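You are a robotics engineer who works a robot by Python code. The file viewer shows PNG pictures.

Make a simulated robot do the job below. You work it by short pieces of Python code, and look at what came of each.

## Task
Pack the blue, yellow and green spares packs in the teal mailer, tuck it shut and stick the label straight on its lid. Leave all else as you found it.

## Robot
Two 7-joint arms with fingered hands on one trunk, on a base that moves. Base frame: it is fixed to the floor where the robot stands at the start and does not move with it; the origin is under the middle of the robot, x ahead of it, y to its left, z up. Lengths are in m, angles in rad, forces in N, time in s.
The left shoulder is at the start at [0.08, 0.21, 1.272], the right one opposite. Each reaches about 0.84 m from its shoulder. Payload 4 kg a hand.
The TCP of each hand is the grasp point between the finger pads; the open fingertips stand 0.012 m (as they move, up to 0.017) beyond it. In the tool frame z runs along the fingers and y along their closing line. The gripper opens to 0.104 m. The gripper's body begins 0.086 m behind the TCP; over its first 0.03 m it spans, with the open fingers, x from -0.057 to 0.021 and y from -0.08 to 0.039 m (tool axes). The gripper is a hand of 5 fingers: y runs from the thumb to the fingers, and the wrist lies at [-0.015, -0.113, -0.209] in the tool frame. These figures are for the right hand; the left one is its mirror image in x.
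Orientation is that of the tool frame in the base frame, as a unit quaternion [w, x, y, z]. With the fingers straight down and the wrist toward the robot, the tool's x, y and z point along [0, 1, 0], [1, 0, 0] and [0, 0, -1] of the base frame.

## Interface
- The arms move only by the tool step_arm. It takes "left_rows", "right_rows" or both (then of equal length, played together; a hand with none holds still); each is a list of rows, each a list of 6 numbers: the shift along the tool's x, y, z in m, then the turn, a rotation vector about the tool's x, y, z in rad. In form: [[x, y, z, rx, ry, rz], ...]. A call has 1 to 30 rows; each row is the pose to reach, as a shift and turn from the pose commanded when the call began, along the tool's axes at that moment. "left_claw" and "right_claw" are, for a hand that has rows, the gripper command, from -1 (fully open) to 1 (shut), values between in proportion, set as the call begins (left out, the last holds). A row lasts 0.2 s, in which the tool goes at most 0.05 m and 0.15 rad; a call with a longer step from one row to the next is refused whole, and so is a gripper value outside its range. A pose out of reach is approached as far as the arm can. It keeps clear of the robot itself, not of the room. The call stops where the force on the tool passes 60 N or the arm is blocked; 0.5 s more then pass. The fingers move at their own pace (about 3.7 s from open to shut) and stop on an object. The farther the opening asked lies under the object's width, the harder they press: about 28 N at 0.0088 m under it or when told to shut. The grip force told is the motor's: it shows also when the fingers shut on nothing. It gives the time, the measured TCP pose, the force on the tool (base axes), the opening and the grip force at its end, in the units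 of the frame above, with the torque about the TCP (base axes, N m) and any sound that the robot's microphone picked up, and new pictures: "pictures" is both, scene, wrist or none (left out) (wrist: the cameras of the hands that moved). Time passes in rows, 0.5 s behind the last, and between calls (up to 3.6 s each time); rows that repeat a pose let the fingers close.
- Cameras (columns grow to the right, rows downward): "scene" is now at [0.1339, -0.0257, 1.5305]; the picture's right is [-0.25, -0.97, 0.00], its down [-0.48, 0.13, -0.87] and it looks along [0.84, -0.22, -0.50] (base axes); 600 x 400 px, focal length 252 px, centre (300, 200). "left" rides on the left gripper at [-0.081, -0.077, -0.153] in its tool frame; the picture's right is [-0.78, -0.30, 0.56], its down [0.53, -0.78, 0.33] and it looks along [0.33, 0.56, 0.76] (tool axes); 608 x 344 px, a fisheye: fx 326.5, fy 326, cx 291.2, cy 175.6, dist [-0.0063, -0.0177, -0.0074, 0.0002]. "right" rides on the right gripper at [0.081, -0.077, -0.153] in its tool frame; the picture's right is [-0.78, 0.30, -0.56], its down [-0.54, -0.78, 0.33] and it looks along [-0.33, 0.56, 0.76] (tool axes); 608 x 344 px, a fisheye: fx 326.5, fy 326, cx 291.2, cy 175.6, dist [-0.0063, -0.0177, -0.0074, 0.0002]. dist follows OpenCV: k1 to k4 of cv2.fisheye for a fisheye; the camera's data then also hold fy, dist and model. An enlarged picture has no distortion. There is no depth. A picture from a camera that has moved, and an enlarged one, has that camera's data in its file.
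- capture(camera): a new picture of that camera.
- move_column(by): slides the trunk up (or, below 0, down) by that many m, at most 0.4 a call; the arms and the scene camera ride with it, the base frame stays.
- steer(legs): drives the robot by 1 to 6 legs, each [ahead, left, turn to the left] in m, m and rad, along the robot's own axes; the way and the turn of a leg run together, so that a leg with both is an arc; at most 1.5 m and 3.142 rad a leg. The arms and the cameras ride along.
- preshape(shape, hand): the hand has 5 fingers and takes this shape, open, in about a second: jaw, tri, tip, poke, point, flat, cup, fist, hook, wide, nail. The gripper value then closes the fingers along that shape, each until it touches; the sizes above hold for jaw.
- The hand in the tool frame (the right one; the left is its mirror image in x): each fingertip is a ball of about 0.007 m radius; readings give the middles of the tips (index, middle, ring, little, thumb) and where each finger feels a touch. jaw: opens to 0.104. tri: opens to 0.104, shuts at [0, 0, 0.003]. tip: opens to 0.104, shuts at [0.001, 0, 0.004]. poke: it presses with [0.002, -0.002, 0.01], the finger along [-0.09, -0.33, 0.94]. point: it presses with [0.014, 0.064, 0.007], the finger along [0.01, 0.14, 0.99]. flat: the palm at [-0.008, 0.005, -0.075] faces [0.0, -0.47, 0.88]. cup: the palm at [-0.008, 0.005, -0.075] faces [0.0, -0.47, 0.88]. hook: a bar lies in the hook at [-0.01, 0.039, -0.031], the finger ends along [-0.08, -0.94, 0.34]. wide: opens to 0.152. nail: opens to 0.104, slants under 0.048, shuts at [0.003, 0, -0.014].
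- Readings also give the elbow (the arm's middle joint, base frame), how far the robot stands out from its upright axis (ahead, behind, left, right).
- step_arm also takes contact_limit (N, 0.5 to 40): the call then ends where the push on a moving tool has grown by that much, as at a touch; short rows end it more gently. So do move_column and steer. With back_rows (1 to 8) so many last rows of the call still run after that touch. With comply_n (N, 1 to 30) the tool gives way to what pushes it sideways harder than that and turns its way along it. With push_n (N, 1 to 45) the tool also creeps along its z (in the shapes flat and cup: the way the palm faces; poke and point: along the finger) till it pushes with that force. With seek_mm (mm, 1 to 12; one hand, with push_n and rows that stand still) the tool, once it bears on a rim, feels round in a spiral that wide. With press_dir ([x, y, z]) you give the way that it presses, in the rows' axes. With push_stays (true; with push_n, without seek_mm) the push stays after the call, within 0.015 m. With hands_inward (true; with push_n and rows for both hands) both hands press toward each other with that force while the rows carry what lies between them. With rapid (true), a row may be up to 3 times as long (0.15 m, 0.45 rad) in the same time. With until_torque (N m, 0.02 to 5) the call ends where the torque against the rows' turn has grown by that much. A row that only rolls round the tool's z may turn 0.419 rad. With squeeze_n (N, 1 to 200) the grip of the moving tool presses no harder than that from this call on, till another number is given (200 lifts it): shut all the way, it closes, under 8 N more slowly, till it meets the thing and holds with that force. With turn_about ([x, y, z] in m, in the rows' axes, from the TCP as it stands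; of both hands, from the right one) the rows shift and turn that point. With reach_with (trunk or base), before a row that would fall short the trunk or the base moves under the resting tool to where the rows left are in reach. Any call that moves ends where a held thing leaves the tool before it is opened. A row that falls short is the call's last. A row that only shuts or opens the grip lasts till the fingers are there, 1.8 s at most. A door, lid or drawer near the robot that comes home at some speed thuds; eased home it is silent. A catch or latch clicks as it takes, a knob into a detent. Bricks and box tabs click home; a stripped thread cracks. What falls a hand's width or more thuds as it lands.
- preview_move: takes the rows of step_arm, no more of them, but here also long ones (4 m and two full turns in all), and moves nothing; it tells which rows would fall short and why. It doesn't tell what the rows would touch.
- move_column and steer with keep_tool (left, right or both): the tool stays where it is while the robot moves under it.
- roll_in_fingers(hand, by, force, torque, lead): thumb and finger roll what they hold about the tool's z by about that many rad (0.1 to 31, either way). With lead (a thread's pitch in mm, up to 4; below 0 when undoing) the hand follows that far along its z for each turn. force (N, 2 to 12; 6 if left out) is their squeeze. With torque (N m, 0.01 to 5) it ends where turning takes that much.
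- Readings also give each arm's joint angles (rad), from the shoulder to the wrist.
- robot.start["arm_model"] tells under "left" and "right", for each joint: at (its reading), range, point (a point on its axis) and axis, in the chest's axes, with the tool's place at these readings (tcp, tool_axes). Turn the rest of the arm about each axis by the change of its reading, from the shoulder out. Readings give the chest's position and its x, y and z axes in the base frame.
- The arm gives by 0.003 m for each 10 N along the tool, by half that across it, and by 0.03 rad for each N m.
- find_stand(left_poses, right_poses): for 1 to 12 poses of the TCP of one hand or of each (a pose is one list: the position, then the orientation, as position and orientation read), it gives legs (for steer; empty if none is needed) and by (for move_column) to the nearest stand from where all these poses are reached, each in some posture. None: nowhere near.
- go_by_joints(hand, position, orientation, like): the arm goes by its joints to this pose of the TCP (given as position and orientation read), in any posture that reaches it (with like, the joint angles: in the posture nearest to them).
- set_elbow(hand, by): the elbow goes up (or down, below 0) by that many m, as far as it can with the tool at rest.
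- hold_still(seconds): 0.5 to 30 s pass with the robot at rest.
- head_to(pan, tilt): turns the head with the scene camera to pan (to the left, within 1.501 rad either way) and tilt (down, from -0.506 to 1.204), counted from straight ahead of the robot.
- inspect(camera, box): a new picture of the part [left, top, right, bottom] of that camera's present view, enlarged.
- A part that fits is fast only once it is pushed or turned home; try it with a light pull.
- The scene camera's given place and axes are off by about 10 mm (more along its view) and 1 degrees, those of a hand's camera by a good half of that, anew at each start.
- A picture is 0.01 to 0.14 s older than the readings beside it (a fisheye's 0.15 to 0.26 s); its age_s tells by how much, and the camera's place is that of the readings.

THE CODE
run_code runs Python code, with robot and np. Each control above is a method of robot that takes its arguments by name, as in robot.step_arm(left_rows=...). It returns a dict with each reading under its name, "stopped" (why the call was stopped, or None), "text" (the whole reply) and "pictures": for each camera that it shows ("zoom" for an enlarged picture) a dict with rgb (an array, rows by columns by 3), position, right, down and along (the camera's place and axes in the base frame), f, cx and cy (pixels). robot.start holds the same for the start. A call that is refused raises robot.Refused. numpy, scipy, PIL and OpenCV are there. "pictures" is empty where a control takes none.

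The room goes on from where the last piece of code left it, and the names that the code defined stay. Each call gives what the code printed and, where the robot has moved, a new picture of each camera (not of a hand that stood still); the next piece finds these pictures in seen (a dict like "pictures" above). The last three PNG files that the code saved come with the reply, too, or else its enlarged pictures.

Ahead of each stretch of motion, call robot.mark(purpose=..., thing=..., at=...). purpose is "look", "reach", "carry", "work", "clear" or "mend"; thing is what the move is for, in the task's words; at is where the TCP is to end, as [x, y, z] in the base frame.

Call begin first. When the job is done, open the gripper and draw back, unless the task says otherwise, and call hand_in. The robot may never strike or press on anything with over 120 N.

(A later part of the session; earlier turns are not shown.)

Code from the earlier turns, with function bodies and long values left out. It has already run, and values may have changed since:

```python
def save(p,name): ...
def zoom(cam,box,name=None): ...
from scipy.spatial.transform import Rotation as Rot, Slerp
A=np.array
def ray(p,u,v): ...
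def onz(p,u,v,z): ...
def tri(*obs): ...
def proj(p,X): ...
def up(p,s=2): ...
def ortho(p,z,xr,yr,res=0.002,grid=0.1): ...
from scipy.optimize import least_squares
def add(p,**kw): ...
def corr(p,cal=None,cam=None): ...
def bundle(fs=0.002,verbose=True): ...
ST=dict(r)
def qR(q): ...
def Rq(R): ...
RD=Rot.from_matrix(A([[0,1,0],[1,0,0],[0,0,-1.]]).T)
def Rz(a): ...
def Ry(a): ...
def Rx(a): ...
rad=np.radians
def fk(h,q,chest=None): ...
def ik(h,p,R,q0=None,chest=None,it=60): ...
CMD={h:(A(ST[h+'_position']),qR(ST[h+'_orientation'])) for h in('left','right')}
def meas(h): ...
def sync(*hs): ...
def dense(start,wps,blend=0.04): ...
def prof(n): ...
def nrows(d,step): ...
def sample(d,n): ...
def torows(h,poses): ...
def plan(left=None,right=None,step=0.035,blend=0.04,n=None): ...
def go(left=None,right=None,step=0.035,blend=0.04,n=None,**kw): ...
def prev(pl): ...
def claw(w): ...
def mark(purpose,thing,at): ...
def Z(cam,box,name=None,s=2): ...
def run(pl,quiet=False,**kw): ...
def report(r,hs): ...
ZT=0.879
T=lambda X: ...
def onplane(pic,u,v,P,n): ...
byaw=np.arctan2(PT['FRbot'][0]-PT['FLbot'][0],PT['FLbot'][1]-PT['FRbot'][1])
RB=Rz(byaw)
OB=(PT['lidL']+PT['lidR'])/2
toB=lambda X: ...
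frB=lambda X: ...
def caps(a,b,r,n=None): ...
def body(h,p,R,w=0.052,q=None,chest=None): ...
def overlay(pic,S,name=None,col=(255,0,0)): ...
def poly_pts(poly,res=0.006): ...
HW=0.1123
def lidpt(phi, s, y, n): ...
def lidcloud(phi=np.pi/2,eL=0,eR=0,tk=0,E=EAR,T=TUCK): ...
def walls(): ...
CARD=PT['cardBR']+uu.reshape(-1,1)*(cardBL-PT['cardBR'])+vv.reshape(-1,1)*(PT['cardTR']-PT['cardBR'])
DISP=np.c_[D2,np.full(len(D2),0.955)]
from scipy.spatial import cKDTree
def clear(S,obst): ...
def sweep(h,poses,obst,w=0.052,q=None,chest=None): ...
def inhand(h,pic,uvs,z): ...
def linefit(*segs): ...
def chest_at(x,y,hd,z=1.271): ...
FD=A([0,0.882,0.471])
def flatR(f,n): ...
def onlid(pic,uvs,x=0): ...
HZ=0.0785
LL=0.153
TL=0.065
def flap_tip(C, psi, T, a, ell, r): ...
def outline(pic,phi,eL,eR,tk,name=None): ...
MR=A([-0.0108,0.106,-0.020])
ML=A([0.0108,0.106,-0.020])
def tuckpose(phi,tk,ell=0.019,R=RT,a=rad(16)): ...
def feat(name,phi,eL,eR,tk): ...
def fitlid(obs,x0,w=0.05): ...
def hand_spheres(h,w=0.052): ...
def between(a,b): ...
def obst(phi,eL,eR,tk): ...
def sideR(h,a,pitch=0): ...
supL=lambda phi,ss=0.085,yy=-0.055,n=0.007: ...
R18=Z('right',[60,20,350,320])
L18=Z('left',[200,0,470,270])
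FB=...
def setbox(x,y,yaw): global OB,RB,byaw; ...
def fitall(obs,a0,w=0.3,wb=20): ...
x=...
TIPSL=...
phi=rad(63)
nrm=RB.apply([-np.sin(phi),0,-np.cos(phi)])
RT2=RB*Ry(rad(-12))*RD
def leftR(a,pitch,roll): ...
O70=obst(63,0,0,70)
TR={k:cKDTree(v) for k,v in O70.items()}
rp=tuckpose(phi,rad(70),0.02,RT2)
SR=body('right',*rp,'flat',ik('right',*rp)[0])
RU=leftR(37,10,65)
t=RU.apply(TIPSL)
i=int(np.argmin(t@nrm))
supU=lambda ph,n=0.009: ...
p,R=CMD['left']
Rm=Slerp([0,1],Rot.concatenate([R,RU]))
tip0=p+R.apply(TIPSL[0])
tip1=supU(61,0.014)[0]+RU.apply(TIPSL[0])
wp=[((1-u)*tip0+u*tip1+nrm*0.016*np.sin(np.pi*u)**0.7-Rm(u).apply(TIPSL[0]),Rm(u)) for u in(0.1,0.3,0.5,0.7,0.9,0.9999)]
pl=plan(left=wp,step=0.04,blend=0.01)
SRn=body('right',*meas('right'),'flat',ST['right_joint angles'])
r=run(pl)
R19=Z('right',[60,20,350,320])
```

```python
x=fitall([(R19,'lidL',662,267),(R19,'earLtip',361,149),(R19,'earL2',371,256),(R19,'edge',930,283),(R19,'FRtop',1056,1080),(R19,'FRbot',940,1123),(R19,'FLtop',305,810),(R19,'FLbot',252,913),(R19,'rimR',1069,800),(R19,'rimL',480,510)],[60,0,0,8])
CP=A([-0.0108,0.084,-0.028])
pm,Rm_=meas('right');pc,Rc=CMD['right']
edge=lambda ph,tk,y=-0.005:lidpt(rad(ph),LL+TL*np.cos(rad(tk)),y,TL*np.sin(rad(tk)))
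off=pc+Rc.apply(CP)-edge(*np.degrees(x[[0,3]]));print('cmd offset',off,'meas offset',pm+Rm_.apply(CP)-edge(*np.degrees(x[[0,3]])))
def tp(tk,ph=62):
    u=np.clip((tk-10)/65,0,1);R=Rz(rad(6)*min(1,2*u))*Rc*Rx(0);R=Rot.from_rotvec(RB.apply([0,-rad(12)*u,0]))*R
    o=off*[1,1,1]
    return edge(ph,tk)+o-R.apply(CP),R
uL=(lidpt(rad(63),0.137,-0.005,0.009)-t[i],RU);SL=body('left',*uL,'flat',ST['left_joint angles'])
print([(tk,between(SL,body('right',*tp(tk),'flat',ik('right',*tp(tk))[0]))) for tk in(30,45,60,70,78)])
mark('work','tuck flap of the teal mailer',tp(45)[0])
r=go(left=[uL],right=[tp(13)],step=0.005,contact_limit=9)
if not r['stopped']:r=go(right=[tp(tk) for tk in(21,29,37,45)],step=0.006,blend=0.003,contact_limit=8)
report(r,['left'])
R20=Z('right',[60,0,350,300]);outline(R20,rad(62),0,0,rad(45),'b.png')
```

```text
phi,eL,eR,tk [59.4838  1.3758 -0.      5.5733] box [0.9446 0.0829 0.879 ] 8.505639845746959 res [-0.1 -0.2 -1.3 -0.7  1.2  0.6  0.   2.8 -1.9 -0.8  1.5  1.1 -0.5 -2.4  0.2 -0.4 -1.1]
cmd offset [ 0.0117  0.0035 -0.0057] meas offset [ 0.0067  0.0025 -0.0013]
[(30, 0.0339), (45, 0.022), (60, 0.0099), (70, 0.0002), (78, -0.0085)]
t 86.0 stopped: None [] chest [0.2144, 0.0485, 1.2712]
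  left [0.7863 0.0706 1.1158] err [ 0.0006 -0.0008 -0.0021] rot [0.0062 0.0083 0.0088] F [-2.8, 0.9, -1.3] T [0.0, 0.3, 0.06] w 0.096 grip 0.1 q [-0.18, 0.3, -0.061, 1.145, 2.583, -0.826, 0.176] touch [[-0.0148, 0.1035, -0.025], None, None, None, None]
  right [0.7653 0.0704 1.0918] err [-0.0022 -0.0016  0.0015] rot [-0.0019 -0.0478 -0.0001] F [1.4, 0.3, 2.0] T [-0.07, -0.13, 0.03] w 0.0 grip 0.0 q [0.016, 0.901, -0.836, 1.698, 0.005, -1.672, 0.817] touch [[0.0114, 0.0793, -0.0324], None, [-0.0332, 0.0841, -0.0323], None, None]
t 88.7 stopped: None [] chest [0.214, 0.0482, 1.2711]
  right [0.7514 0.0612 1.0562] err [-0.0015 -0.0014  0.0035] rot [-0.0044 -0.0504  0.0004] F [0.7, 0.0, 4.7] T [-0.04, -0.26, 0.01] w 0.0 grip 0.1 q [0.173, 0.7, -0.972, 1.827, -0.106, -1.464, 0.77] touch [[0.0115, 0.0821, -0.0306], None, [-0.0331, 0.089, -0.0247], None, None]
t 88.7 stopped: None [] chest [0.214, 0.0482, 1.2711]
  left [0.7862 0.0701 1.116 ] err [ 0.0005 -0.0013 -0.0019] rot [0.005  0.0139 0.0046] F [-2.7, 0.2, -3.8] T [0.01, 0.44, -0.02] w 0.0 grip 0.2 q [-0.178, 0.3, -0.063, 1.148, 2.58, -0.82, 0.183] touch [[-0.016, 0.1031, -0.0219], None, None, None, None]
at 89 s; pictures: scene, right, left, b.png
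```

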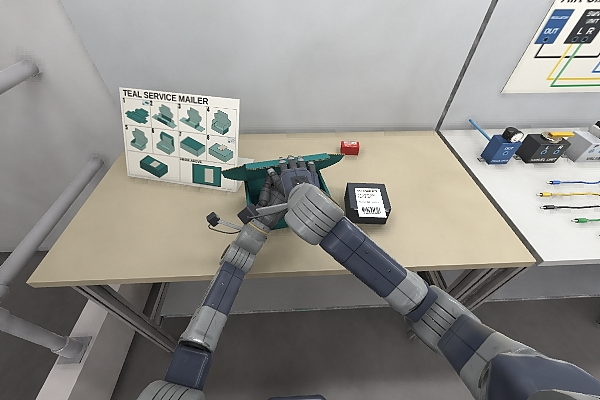

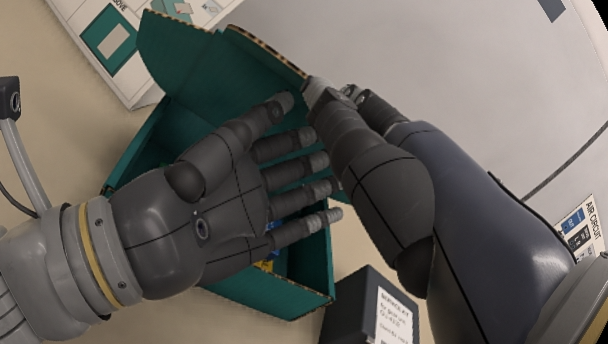

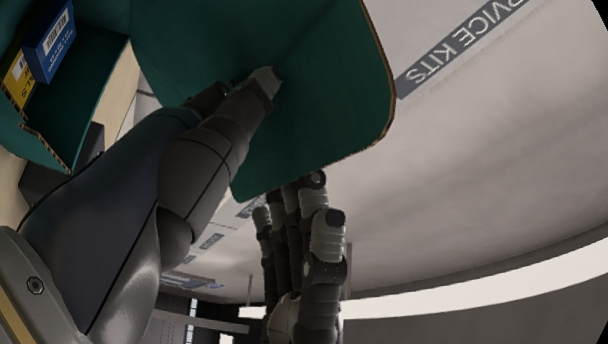

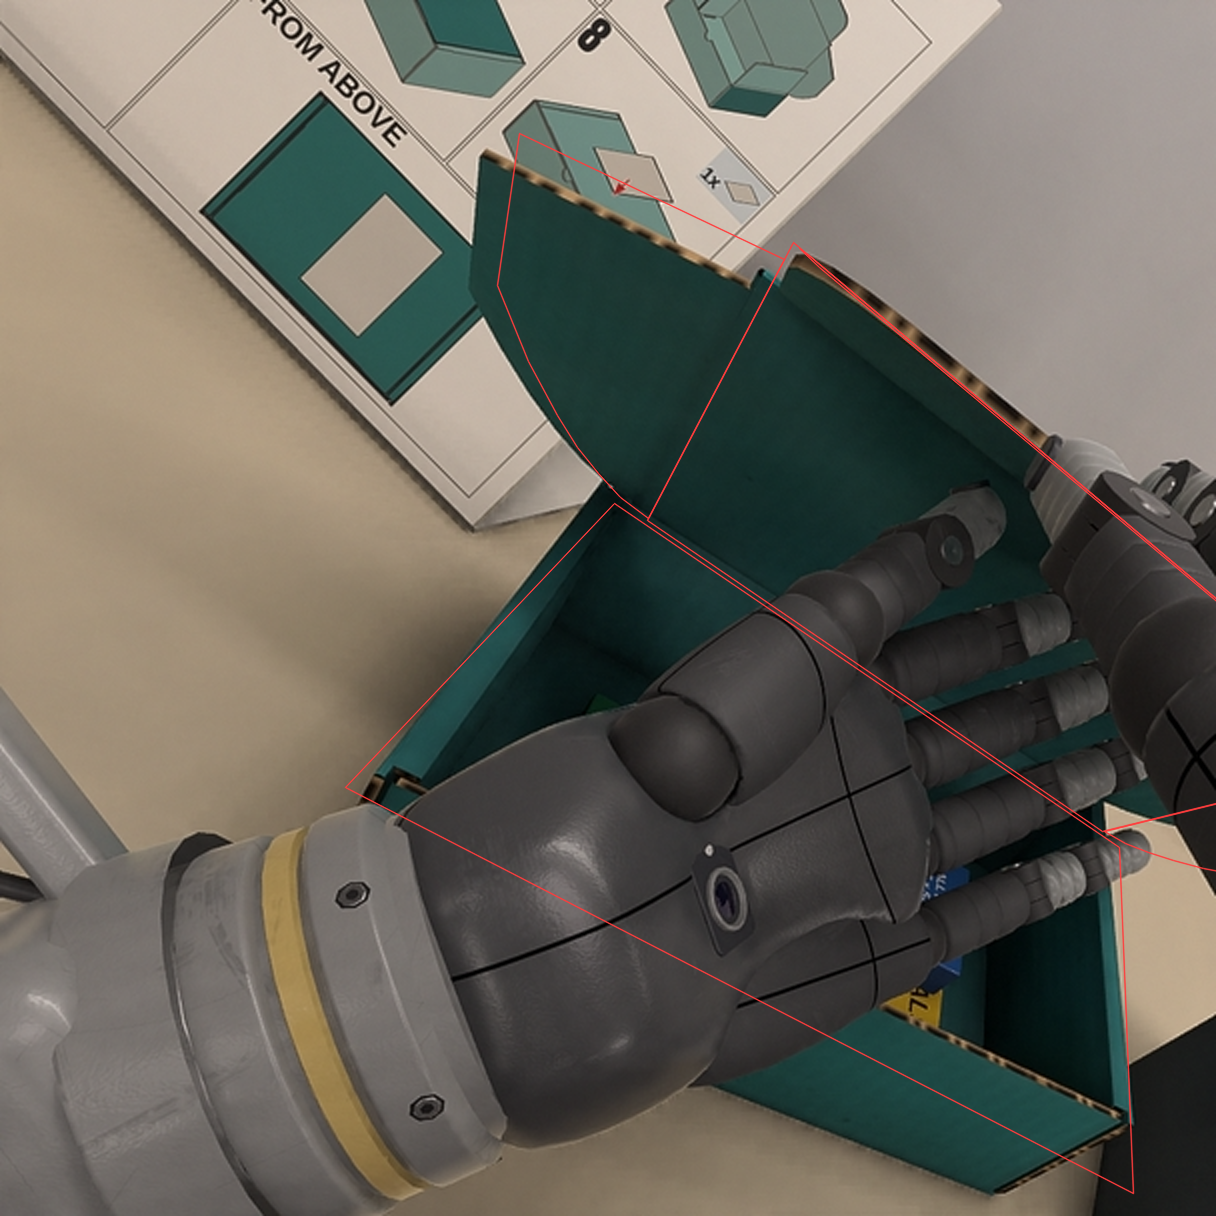

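```python
x=fitall([(R20,'lidL',762,272),(R20,'earLtip',481,158),(R20,'earL2',469,288),(R20,'edge',930,353),(R20,'FRtop',1120,1116),(R20,'FRbot',997,1193),(R20,'FLtop',398,776),(R20,'rimR',1117,950),(R20,'rimL',540,580)],[58,0,0,30])
outline(R20,*x,'b.png')
L20=Z('left',[130,0,440,300]);outline(L20,*x,'a.png')
print(ST['left_fingertips'],ST['right_fingertips'])
p,R=meas('left');c_=toB(p+R.apply(ST['left_touch'][0]));print(c_,np.hypot(c_[0],c_[2]-HZ))
```

```text
phi,eL,eR,tk [55.8223  1.482   0.     30.1961] box [0.9602 0.093  0.879 ] 12.381158230349524 res [ 0.5  0.1 -0.3  0.5  1.5  0.3 -0.   4.6  0.1 -2.4  0.8  1.2  0.2 -1.6  6.3]
[[-0.0123, 0.0945, -0.0234], [0.0113, 0.1054, -0.0201], [0.0321, 0.0974, -0.0245], [0.0548, 0.0742, -0.0361], [-0.0406, 0.0568, -0.0467]] [[0.0124, 0.0964, -0.026], [-0.0111, 0.1046, -0.0184], [-0.0333, 0.0984, -0.024], [-0.0561, 0.0739, -0.0374], [0.0398, 0.0569, -0.0474]]
[-0.0796 -0.0093  0.1957] 0.14165632729768146
at 89 s; pictures: b.png, a.png
```

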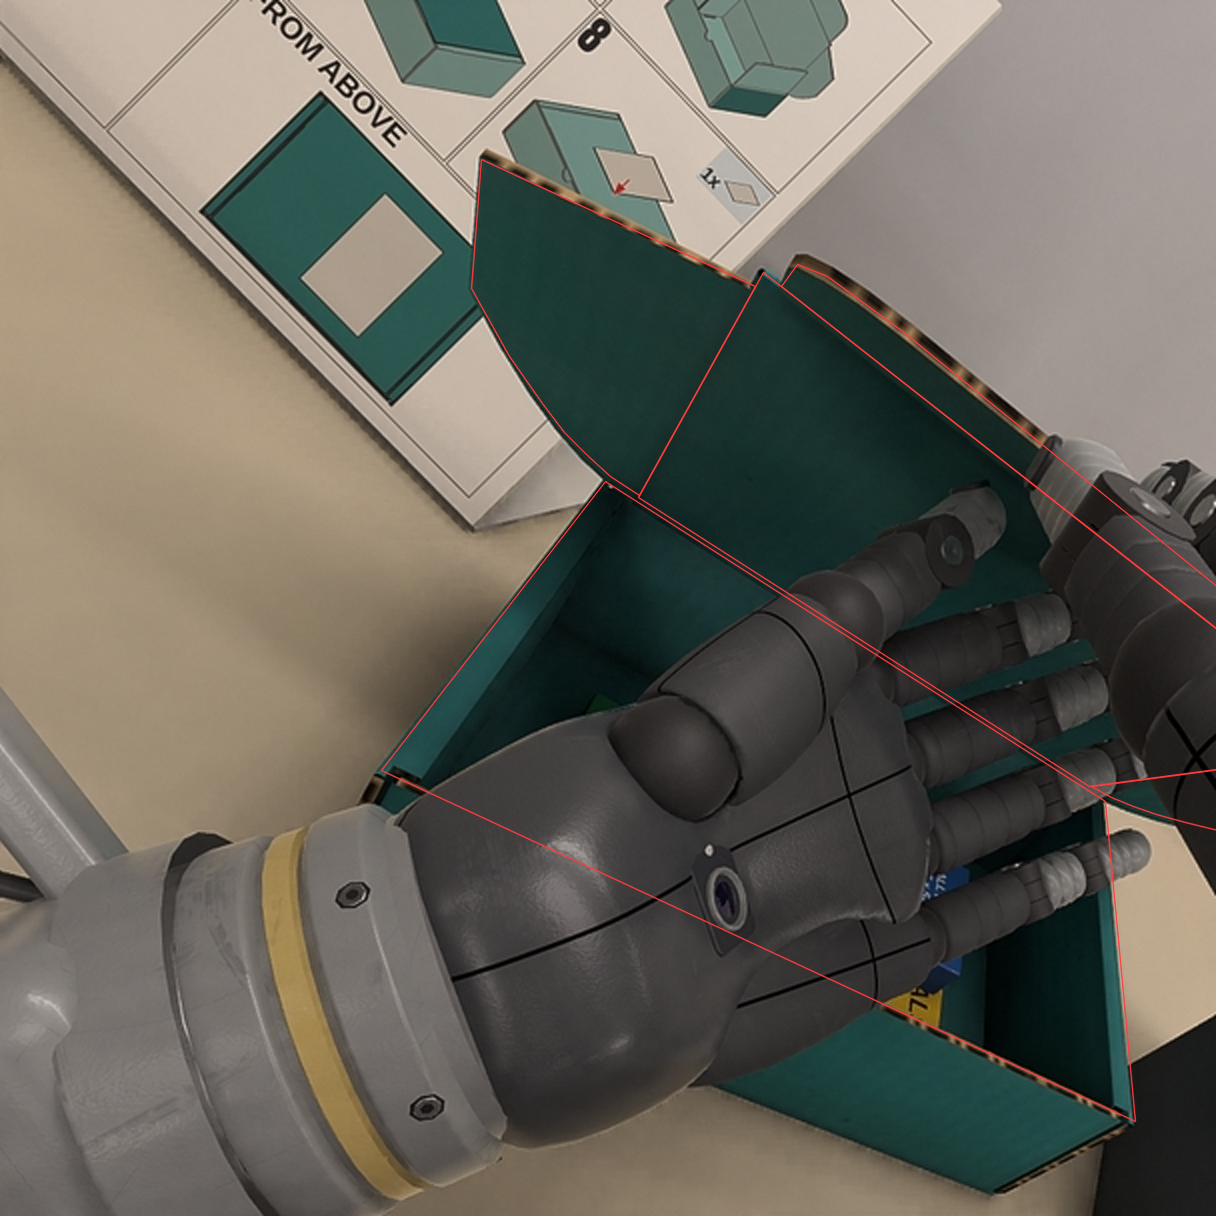

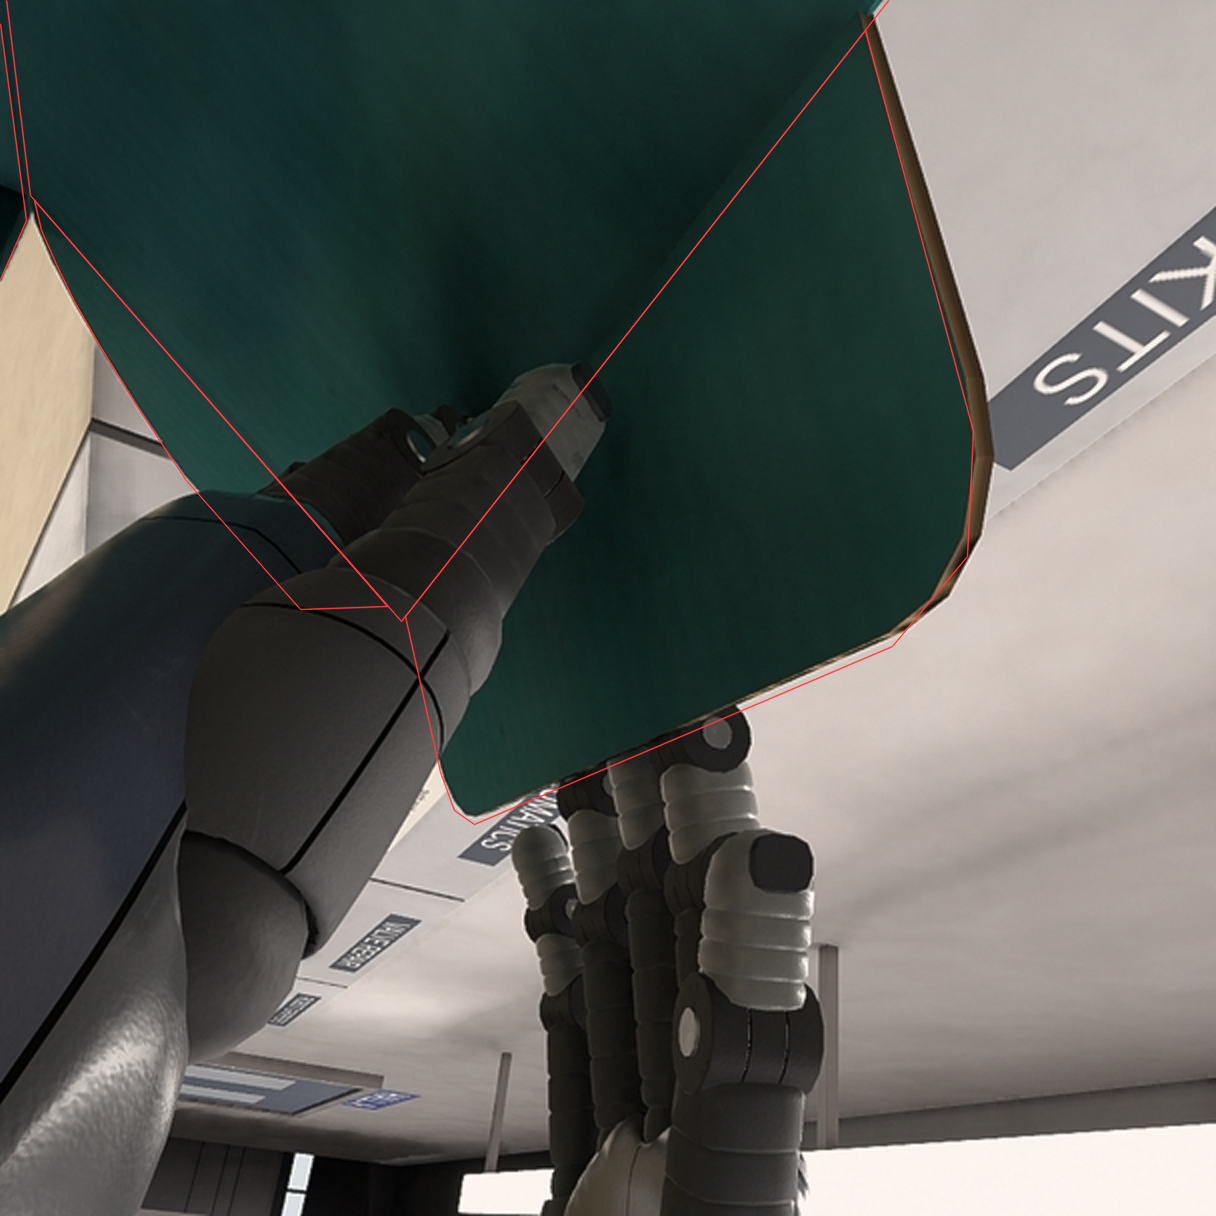

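```python
WALLS=walls()
pc,Rc=CMD['right'];off=pc+Rc.apply(CP)-edge(*np.degrees(x[[0,3]]));pm,Rm_=meas('right');print(off,pm+Rm_.apply(CP)-edge(*np.degrees(x[[0,3]])))
pl0,Rl0=CMD['left'];tipc=pl0+Rl0.apply(TIPSL[0]);yB=RB.apply([0,1,0])
def lp(u):
    R=Rot.from_rotvec(-yB*rad(10)*u)*Rl0
    return tipc+u*RB.apply([-0.0045,0,0.007])-R.apply(TIPSL[0]),R
def tp(tk,ph=56.5):
    u=(tk-30)/38;R=Rz(rad(3)*u)*Rot.from_rotvec(yB*rad(1)*u)*Rc
    return edge(ph,tk)+off+[0,0,0.003*u]-R.apply(CP),R
for tk in(45,55,62,68):
    u=(tk-30)/38;q,e=ik('left',*lp(u));SL=body('left',*lp(u),'flat',q);p,R=tp(tk);R2_=Rot.from_rotvec(-yB*0.05)*R;p=p+[-0.0015,0,0.0035]
    SR=body('right',p,R2_,'flat',ik('right',p,R2_)[0]);D=np.linalg.norm(SL[:,None,:3]-SR[None,:,:3],axis=2)-SL[:,None,3]-SR[None,:,3];ij=np.unravel_index(D.argmin(),D.shape)
    print(tk,e,q,D.min().round(4),SL[ij[0]],SR[ij[1]],clear(SL,obst(56.5,0,0,tk)),(SL[SL[:,0]>0.6][:,2]-SL[SL[:,0]>0.6][:,3]).min()-ZT)
```

```text
[ 0.0045  0.0045 -0.0063] [0.0002 0.0034 0.0007]
45 6.78749269212103e-06 [-0.177   0.3389 -0.0498  1.0595  2.5955 -0.9336  0.112 ] 0.0187 [0.8548 0.0764 1.0714 0.009 ] [0.8399 0.064  1.1002 0.007 ] {'lid': 0.0015, 'earL': 0.0594, 'earR': 0.0721, 'tuck': 0.0013, 'walls': 0.0511, 'card': 0.223, 'disp': 0.1487} 0.016466120793559358
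55 2.947266069376827e-05 [-0.1768  0.3578 -0.0442  1.0136  2.5996 -0.9934  0.0698] 0.0101 [0.8494 0.0786 1.0709 0.009 ] [0.8387 0.0641 1.0897 0.007 ] {'lid': 0.001, 'earL': 0.06, 'earR': 0.072, 'tuck': -0.0038, 'walls': 0.0468, 'card': 0.2244, 'disp': 0.1486} 0.010140377838600778
62 6.975819605684088e-05 [-0.176   0.3722 -0.0409  0.9801  2.6011 -1.0354  0.0411] 0.0043 [0.8488 0.0784 1.0715 0.009 ] [0.8389 0.0643 1.0823 0.007 ] {'lid': 0.001, 'earL': 0.0604, 'earR': 0.0719, 'tuck': -0.0067, 'walls': 0.0438, 'card': 0.2253, 'disp': 0.1485} 0.005856662114349653
68 0.00012597081268196658 [-0.1749  0.3854 -0.0386  0.9506  2.6014 -1.0714  0.017 ] -0.0014 [0.8304 0.0876 1.0646 0.009 ] [0.8251 0.0845 1.0779 0.007 ] {'lid': 0.0012, 'earL': 0.0607, 'earR': 0.0717, 'tuck': -0.0094, 'walls': 0.0411, 'card': 0.2261, 'disp': 0.1484} 0.0022867588200178313
at 89 s; pictures: none, as the robot has not moved
```

```python
fL=Rl0.apply(FD)
O=obst(56,0,0,66);TR={k:cKDTree(v) for k,v in O.items()}
p,R=tp(66,56);R2_=Rot.from_rotvec(-yB*0.05)*R;p=p+[-0.0015,0,0.0035];SR=body('right',p,R2_,'flat',ik('right',p,R2_)[0])
for dp in(8,14):
  for dr in(0,12,20,30):
    for dz in(0,0.003):
        R=Rot.from_rotvec(-yB*rad(dp))*Rot.from_rotvec(-fL*rad(dr))*Rl0;p=tipc+RB.apply([-0.66*dz,0,dz-0.003])-R.apply(TIPSL[0])
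        q,e=ik('left',p,R);S=body('left',p,R,'flat',q);m=S[:,0]+S[:,3]>0.65
        print(dp,dr,dz,round(e,4),q[4:],{k:round(float((TR[k].query(S[:,:3])[0]-S[:,3]).min()),4) for k in('lid','tuck','walls')},between(S,SR),round(float((S[m,2]-S[m,3]).min()-ZT),3))
```

```text
8 0 0 0.0001 [ 2.6076 -1.0572  0.0309] {'lid': 0.002, 'tuck': -0.0007, 'walls': 0.0366} 0.0088 -0.002
8 0 0.003 0.0001 [ 2.6055 -1.0451  0.0365] {'lid': 0.0024, 'tuck': -0.0042, 'walls': 0.0399} 0.0056 0.001
8 12 0 0.0001 [ 2.7293 -1.0309  0.1388] {'lid': 0.002, 'tuck': 0.0046, 'walls': 0.0424} 0.0046 0.0
8 12 0.003 0.0001 [ 2.7279 -1.0185  0.1425] {'lid': 0.0024, 'tuck': 0.0015, 'walls': 0.0457} 0.0014 0.003
8 20 0 0.0002 [ 2.8105 -1.0048  0.2098] {'lid': 0.002, 'tuck': 0.0046, 'walls': 0.0465} 0.0016 0.003
8 20 0.003 0.0002 [ 2.8099 -0.9924  0.212 ] {'lid': 0.0024, 'tuck': 0.0012, 'walls': 0.0498} -0.0015 0.006
8 30 0 0.0 [ 2.8523 -0.9699  0.3253] {'lid': 0.002, 'tuck': -0.0006, 'walls': 0.0488} -0.0037 0.008
8 30 0.003 0.0 [ 2.8523 -0.9575  0.3265] {'lid': 0.0024, 'tuck': -0.0028, 'walls': 0.0507} -0.0069 0.011
14 0 0 0.0 [ 2.6065 -1.2152 -0.0697] {'lid': 0.0019, 'tuck': 0.0011, 'walls': 0.0224} 0.0107 -0.019
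14 0 0.003 0.0 [ 2.6051 -1.2019 -0.0634] {'lid': 0.0023, 'tuck': -0.0023, 'walls': 0.0255} 0.0077 -0.016
14 12 0 0.0 [ 2.7181 -1.1994  0.0589] {'lid': 0.0019, 'tuck': 0.0053, 'walls': 0.0282} 0.0083 -0.018
14 12 0.003 0.0 [ 2.7173 -1.1857  0.0633] {'lid': 0.0023, 'tuck': 0.0018, 'walls': 0.0313} 0.005 -0.015
14 20 0 0.0 [ 2.7925 -1.1785  0.1448] {'lid': 0.002, 'tuck': 0.0052, 'walls': 0.0323} 0.0053 -0.016
14 20 0.003 0.0 [ 2.7922 -1.1647  0.1479] {'lid': 0.0023, 'tuck': 0.0018, 'walls': 0.0354} 0.0021 -0.013
14 30 0 0.0 [ 2.8523 -1.1445  0.2642] {'lid': 0.002, 'tuck': 0.0013, 'walls': 0.0375} 0.0008 -0.012
14 30 0.003 0.0 [ 2.8523 -1.131   0.266 ] {'lid': 0.0023, 'tuck': -0.002, 'walls': 0.0407} -0.0024 -0.009
at 89 s; pictures: none, as the robot has not moved
```

```python
def lp(u):
    R=Rot.from_rotvec(-yB*rad(3)*u)*Rot.from_rotvec(-fL*rad(12)*u)*Rl0
    return tipc+u*RB.apply([-0.002,0,0.001])-R.apply(TIPSL[0]),R
mark('work','tuck flap of the teal mailer',tp(63,56)[0])
r=go(left=[lp(0.5),lp(1)],right=[tp(tk,56) for tk in(38,46,54,63)],step=0.006,blend=0.003,contact_limit=7)
R21=Z('right',[60,0,350,300]);outline(R21,rad(56),0,0,rad(60),'b.png')
L21=Z('left',[130,0,440,300]);outline(L21,rad(56),0,0,rad(60),'a.png')
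```

```text
t 91.8 stopped: None [] chest [0.2135, 0.0487, 1.271]
  left [0.7876 0.0824 1.1176] err [ 0.0014  0.0004 -0.0039] rot [ 0.0006  0.0215 -0.0012] F [-0.2, -0.3, -7.6] T [-0.08, 0.53, -0.06] w 0.0961 grip 0.1 q [-0.309, 0.3, 0.079, 1.122, 2.665, -0.86, 0.253] touch [[-0.0139, 0.0986, -0.0225], None, None, None, [-0.0446, 0.0591, -0.0404]]
  right [0.7459 0.0573 1.0251] err [-0.0008 -0.0006  0.0045] rot [ 0.0015 -0.0627  0.0012] F [-0.6, 0.1, 7.0] T [0.08, -0.65, -0.01] w 0.0958 grip 0.0 q [0.253, 0.592, -1.021, 1.838, -0.133, -1.346, 0.719] touch [[0.0109, 0.094, -0.0182], [-0.0113, 0.1051, -0.0158], [-0.0322, 0.0947, -0.0188], None, None]
at 92 s; pictures: scene, right, left, b.png, a.png
```

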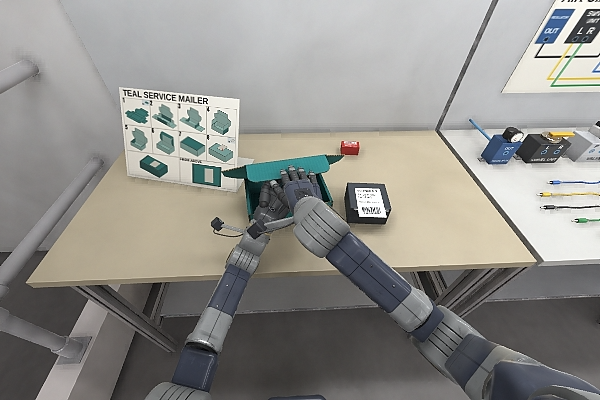

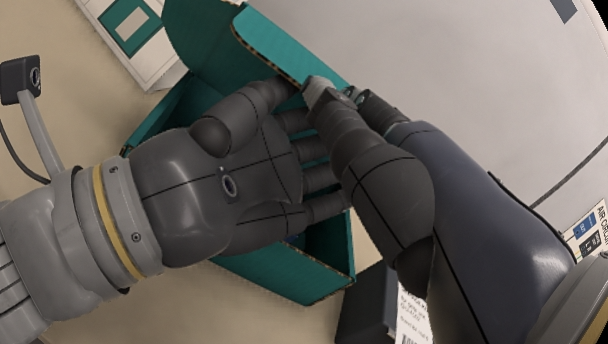

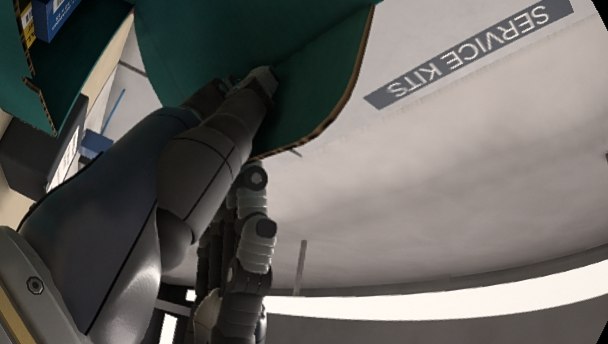

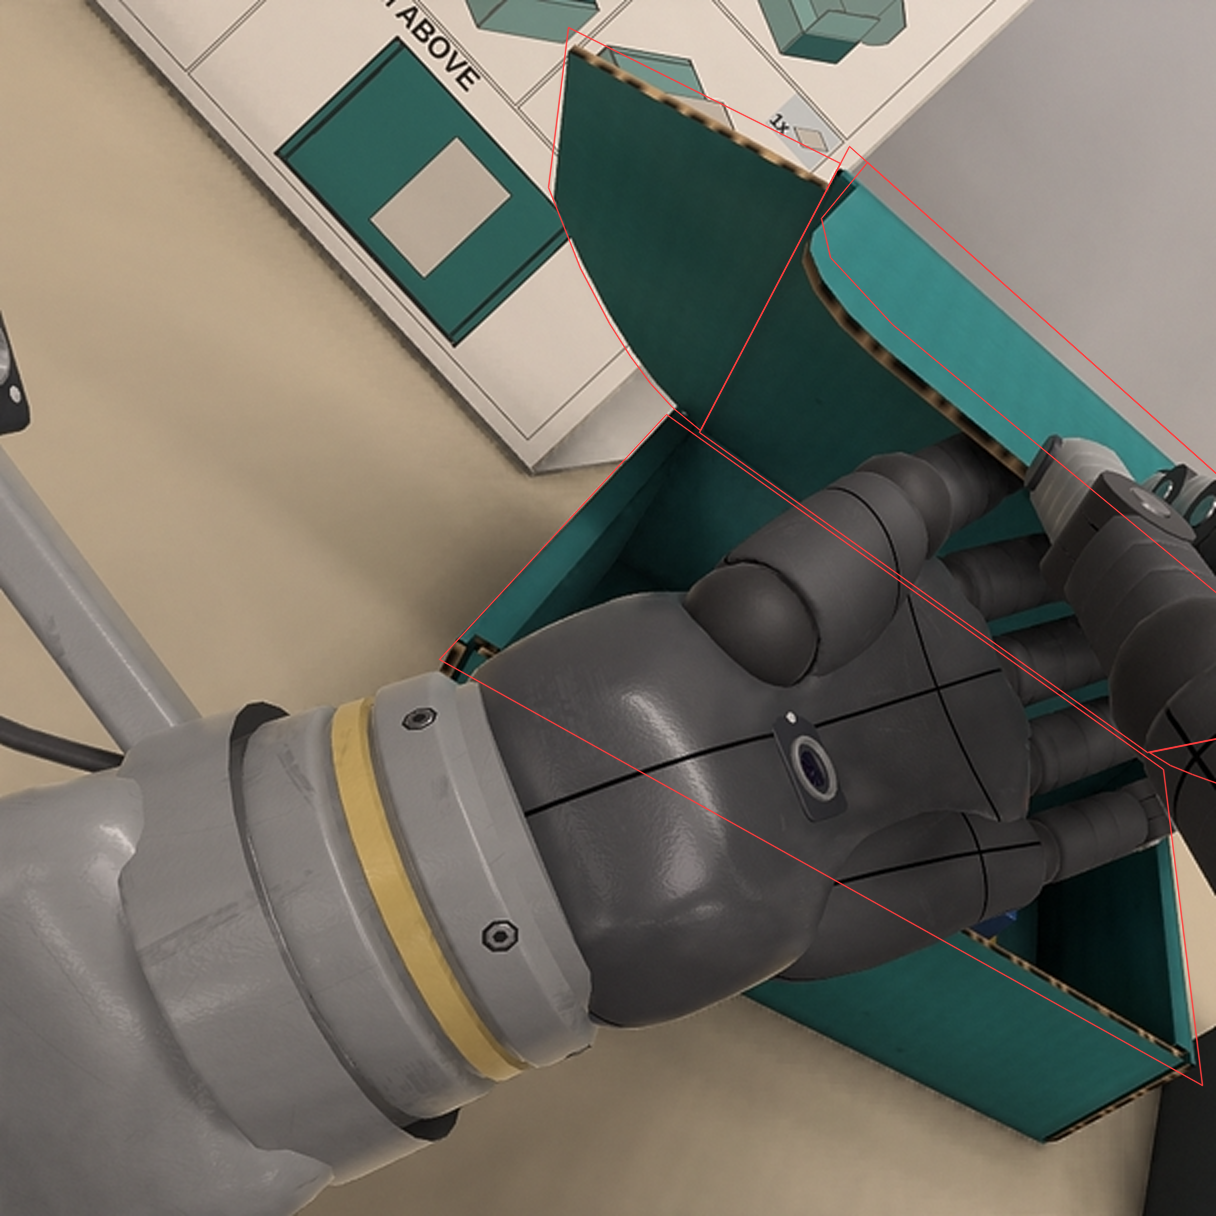

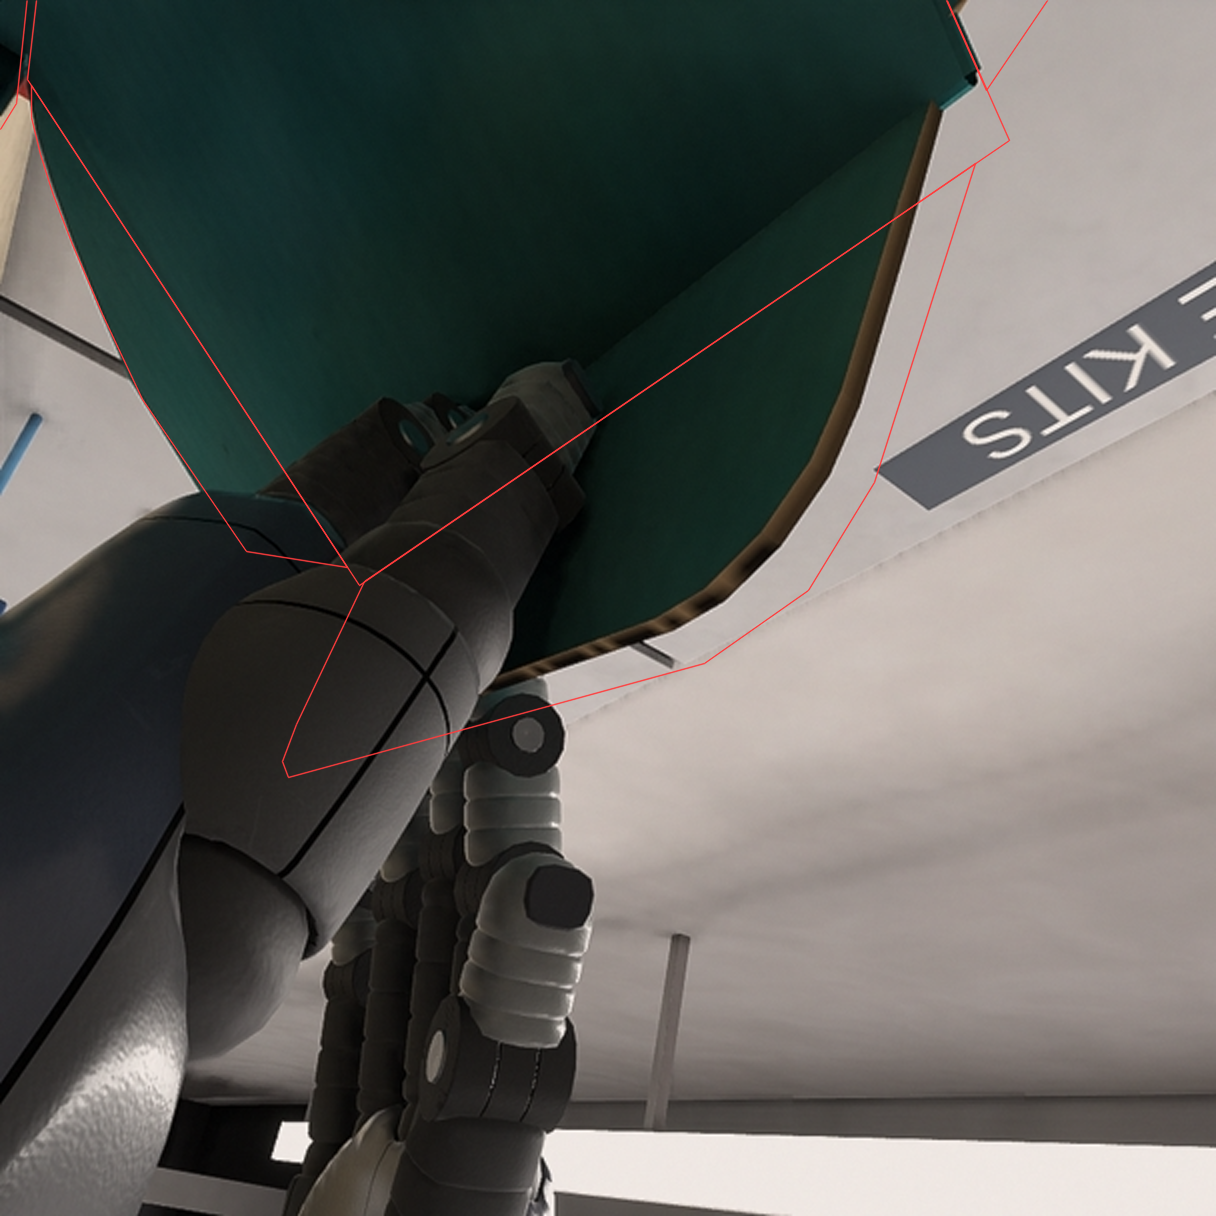

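```python
x=fitall([(R21,'lidL',840,173),(R21,'earLtip',569,53),(R21,'earL2',555,200),(R21,'edge',930,402),(R21,'FRtop',1184,1060),(R21,'FRbot',1044,1141),(R21,'FLtop',478,645),(R21,'rimR',1183,950),(R21,'rimL',570,523)],[54,0,0,58])
WALLS=walls()
def earpose(h,th,e,a,delta=0,gam=50,u0=0.018,s0=0.083):
    sg=1 if h=='left' else -1;ph=rad(90-th);e=rad(e);a=rad(a);g=rad(gam)
    sh=RB.apply([-np.cos(ph),0,np.sin(ph)]);nh=RB.apply([-np.sin(ph),0,-np.cos(ph)]);yh=RB.apply([0,sg,0])
    ua=yh*np.sin(a)+nh*np.cos(a);pn=-(yh*np.cos(a)-nh*np.sin(a));f=-np.cos(g)*ua-np.sin(g)*sh
    E=lidpt(ph,0,sg*(HW+0.0635*np.cos(e)),0.0635*np.sin(e)-0.002*np.cos(e))
    tip=E+(u0-0.0635)*ua+s0*sh-pn*0.009-yh*delta
    R=flatR(f,pn);return tip-R.apply(ML if sg>0 else MR),R
rdy={h:earpose(h,17,0,27,-0.03) for h in('left','right')}
pl0,Rl0=CMD['left'];pr0,Rr0=CMD['right']
sl=lambda a,b,u:Slerp([0,1],Rot.concatenate([a,b]))(u)
def viatip(h,tipB,R):return frB(tipB)-R.apply(ML if h=='left' else MR),R
print(toB(pl0+Rl0.apply(ML)),toB(pr0+Rr0.apply(MR)),toB(rdy['left'][0]+rdy['left'][1].apply(ML)))
wl=[(pl0+RB.apply([-0.03,0.03,-0.012]),Rl0),viatip('left',[-0.10,0.19,0.175],sl(Rl0,rdy['left'][1],0.7)),rdy['left']]
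wr=[(pr0+RB.apply([-0.012,-0.01,0.055]),Rr0),viatip('right',[-0.10,-0.20,0.215],sl(Rr0,rdy['right'][1],0.7)),rdy['right']]
pl=plan(left=wl,right=wr,step=0.03,blend=0.04)
QQ={}
for h in pl:
    q=sweep(h,pl[h],obst(73,0,0,38),'flat')
    QQ[h]=sweep(h,[earpose(h,17,e,min(27,92-e)) for e in range(0,91,10)],dict(walls=WALLS,card=CARD,disp=DISP,tuck=obst(73,0,0,38)['tuck']),'flat',q)
print([between(body('left',*a,'flat'),body('right',*b,'flat')) for a,b in zip(pl['left'],pl['right'])])
print(between(*[body(h,*earpose(h,17,90,2),'flat',QQ[h]) for h in pl]))
prev(pl)
```

```text
phi,eL,eR,tk [52.1357  1.4028  0.     57.2591] box [0.9691 0.0932 0.879 ] 11.7491895434184 res [-1.  -1.3 -1.4  0.4  0.8 -1.1  0.   4.2 -1.6  1.2  2.6  0.6 -1.4 -2.1  0.7]
[-0.1031 -0.0308  0.1939] [-0.1301 -0.002   0.1927] [0.0203 0.1932 0.1715]
left ik err 0.0001 q [ 0.3007  0.8422 -0.1021  1.2228  0.8054 -1.3898  0.9298] {'lid': (0.0577, 0), 'earL': (0.0109, 17), 'earR': (0.1044, 0), 'tuck': (0.0511, 0), 'walls': (0.0588, 9), 'card': (0.0875, 21), 'disp': (0.1544, 0), 'table': (0.0121, 1), 'wall': (0.3834, 21)}
left ik err 0.0002 q [-0.0032  0.5376 -0.1727  1.6161  0.2489 -1.1041  1.6882] {'walls': (0.0512, 9), 'card': (0.0766, 0), 'disp': (0.2968, 9), 'tuck': (0.0039, 9), 'table': (0.1276, 9), 'wall': (0.3773, 0)}
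right ik err 0.0001 q [ 0.2504  1.3112 -0.1963  0.3352  1.1181 -1.3523  0.3856] {'lid': (0.0647, 9), 'earL': (0.1297, 0), 'earR': (0.0151, 17), 'tuck': (0.0207, 9), 'walls': (0.1061, 21), 'card': (0.2559, 0), 'disp': (0.0903, 18), 'table': (0.1483, 21), 'wall': (0.3065, 21)}
right ik err 0.0001 q [ 0.168   0.7214 -0.2595  1.33    0.7575 -1.1329  1.2367] {'walls': (0.0512, 9), 'card': (0.2747, 9), 'disp': (0.0634, 5), 'tuck': (0.0039, 9), 'table': (0.1276, 9), 'wall': (0.3126, 0)}
[-0.0017, 0.0197, 0.0525, 0.0705, 0.0894, 0.113, 0.1374, 0.1626, 0.1897, 0.2175, 0.2461, 0.2751, 0.3044, 0.3332, 0.3549, 0.3676, 0.3702, 0.37, 0.368, 0.3659, 0.3645, 0.364]
0.2117
every row is in reach
left fingertips at the last pose, as now bent (base frame): [[0.954, 0.282, 1.075], [0.95, 0.286, 1.051], [0.93, 0.292, 1.038], [0.898, 0.301, 1.034], [0.931, 0.283, 1.123]]
right fingertips at the last pose, as now bent (base frame): [[1.026, -0.088, 1.086], [1.028, -0.094, 1.062], [1.011, -0.105, 1.049], [0.986, -0.128, 1.045], [1.005, -0.096, 1.134]]
at 92 s; pictures: scene
```

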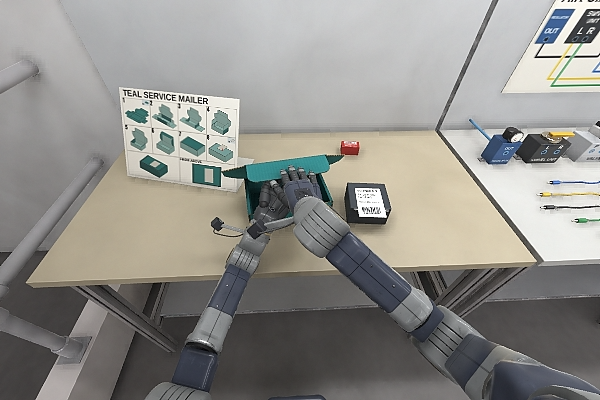

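```python
wl=[(pl0+RB.apply([-0.03,0.03,-0.012]),Rl0),viatip('left',[-0.125,0.17,0.175],sl(Rl0,rdy['left'][1],0.65)),viatip('left',[-0.06,0.222,0.175],rdy['left'][1])]
wr=[(pr0+RB.apply([-0.005,-0.008,0.055]),Rr0),viatip('right',[-0.125,-0.17,0.225],sl(Rr0,rdy['right'][1],0.65)),viatip('right',[-0.06,-0.222,0.19],rdy['right'][1])]
pl=plan(left=wl,right=wr,step=0.03,blend=0.04)
for h in pl:sweep(h,pl[h],obst(58,0,0,50),'flat')
mark('reach','side flaps of the teal mailer',wr[-1][0])
r=run(pl)
S22=Z('scene',[205,110,385,250]);outline(S22,rad(73),0,0,rad(38),'a.png')
R22=Z('right',[0,0,400,344]);outline(R22,rad(73),0,0,rad(38),'b.png')
L22=Z('left',[208,0,608,344]);outline(L22,rad(73),0,0,rad(38),'c.png')
```

```text
left ik err 0.0001 q [ 0.3491  0.6424 -0.0272  1.5892  0.8035 -1.5846  0.9707] {'lid': (0.0189, 0), 'earL': (0.0282, 17), 'earR': (0.0842, 0), 'tuck': (0.0096, 0), 'walls': (0.0636, 9), 'card': (0.1635, 21), 'disp': (0.1544, 0), 'table': (0.0121, 1), 'wall': (0.4675, 0)}
right ik err 0.0001 q [ 0.4119  1.0595 -0.1947  0.895   1.1029 -1.5834  0.5887] {'lid': (0.0439, 0), 'earL': (0.1049, 0), 'earR': (0.0322, 17), 'tuck': (-0.0055, 1), 'walls': (0.1172, 0), 'card': (0.2552, 0), 'disp': (0.0908, 21), 'table': (0.1668, 21), 'wall': (0.3792, 21)}
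t 96.6 stopped: None [] chest [0.2141, 0.0487, 1.2712]
  left [0.7851 0.2399 1.102 ] err [-0.0007 -0.0017  0.0007] rot [ 0.0028  0.0035 -0.0007] F [-0.1, -0.9, -0.2] T [0.01, 0.01, 0.0] w 0.0961 grip 0.1 q [0.339, 0.639, -0.012, 1.607, 0.794, -1.6, 0.976] touch None
  right [ 0.8557 -0.1176  1.1203] err [-0.0045 -0.0017  0.004 ] rot [-0.0028 -0.0388  0.003 ] F [0.0, -0.3, 0.1] T [-0.02, 0.03, -0.02] w 0.0958 grip 0.0 q [0.438, 1.028, -0.213, 0.976, 1.127, -1.58, 0.593] touch None
at 97 s; pictures: scene, right, left, a.png, b.png, c.png
```

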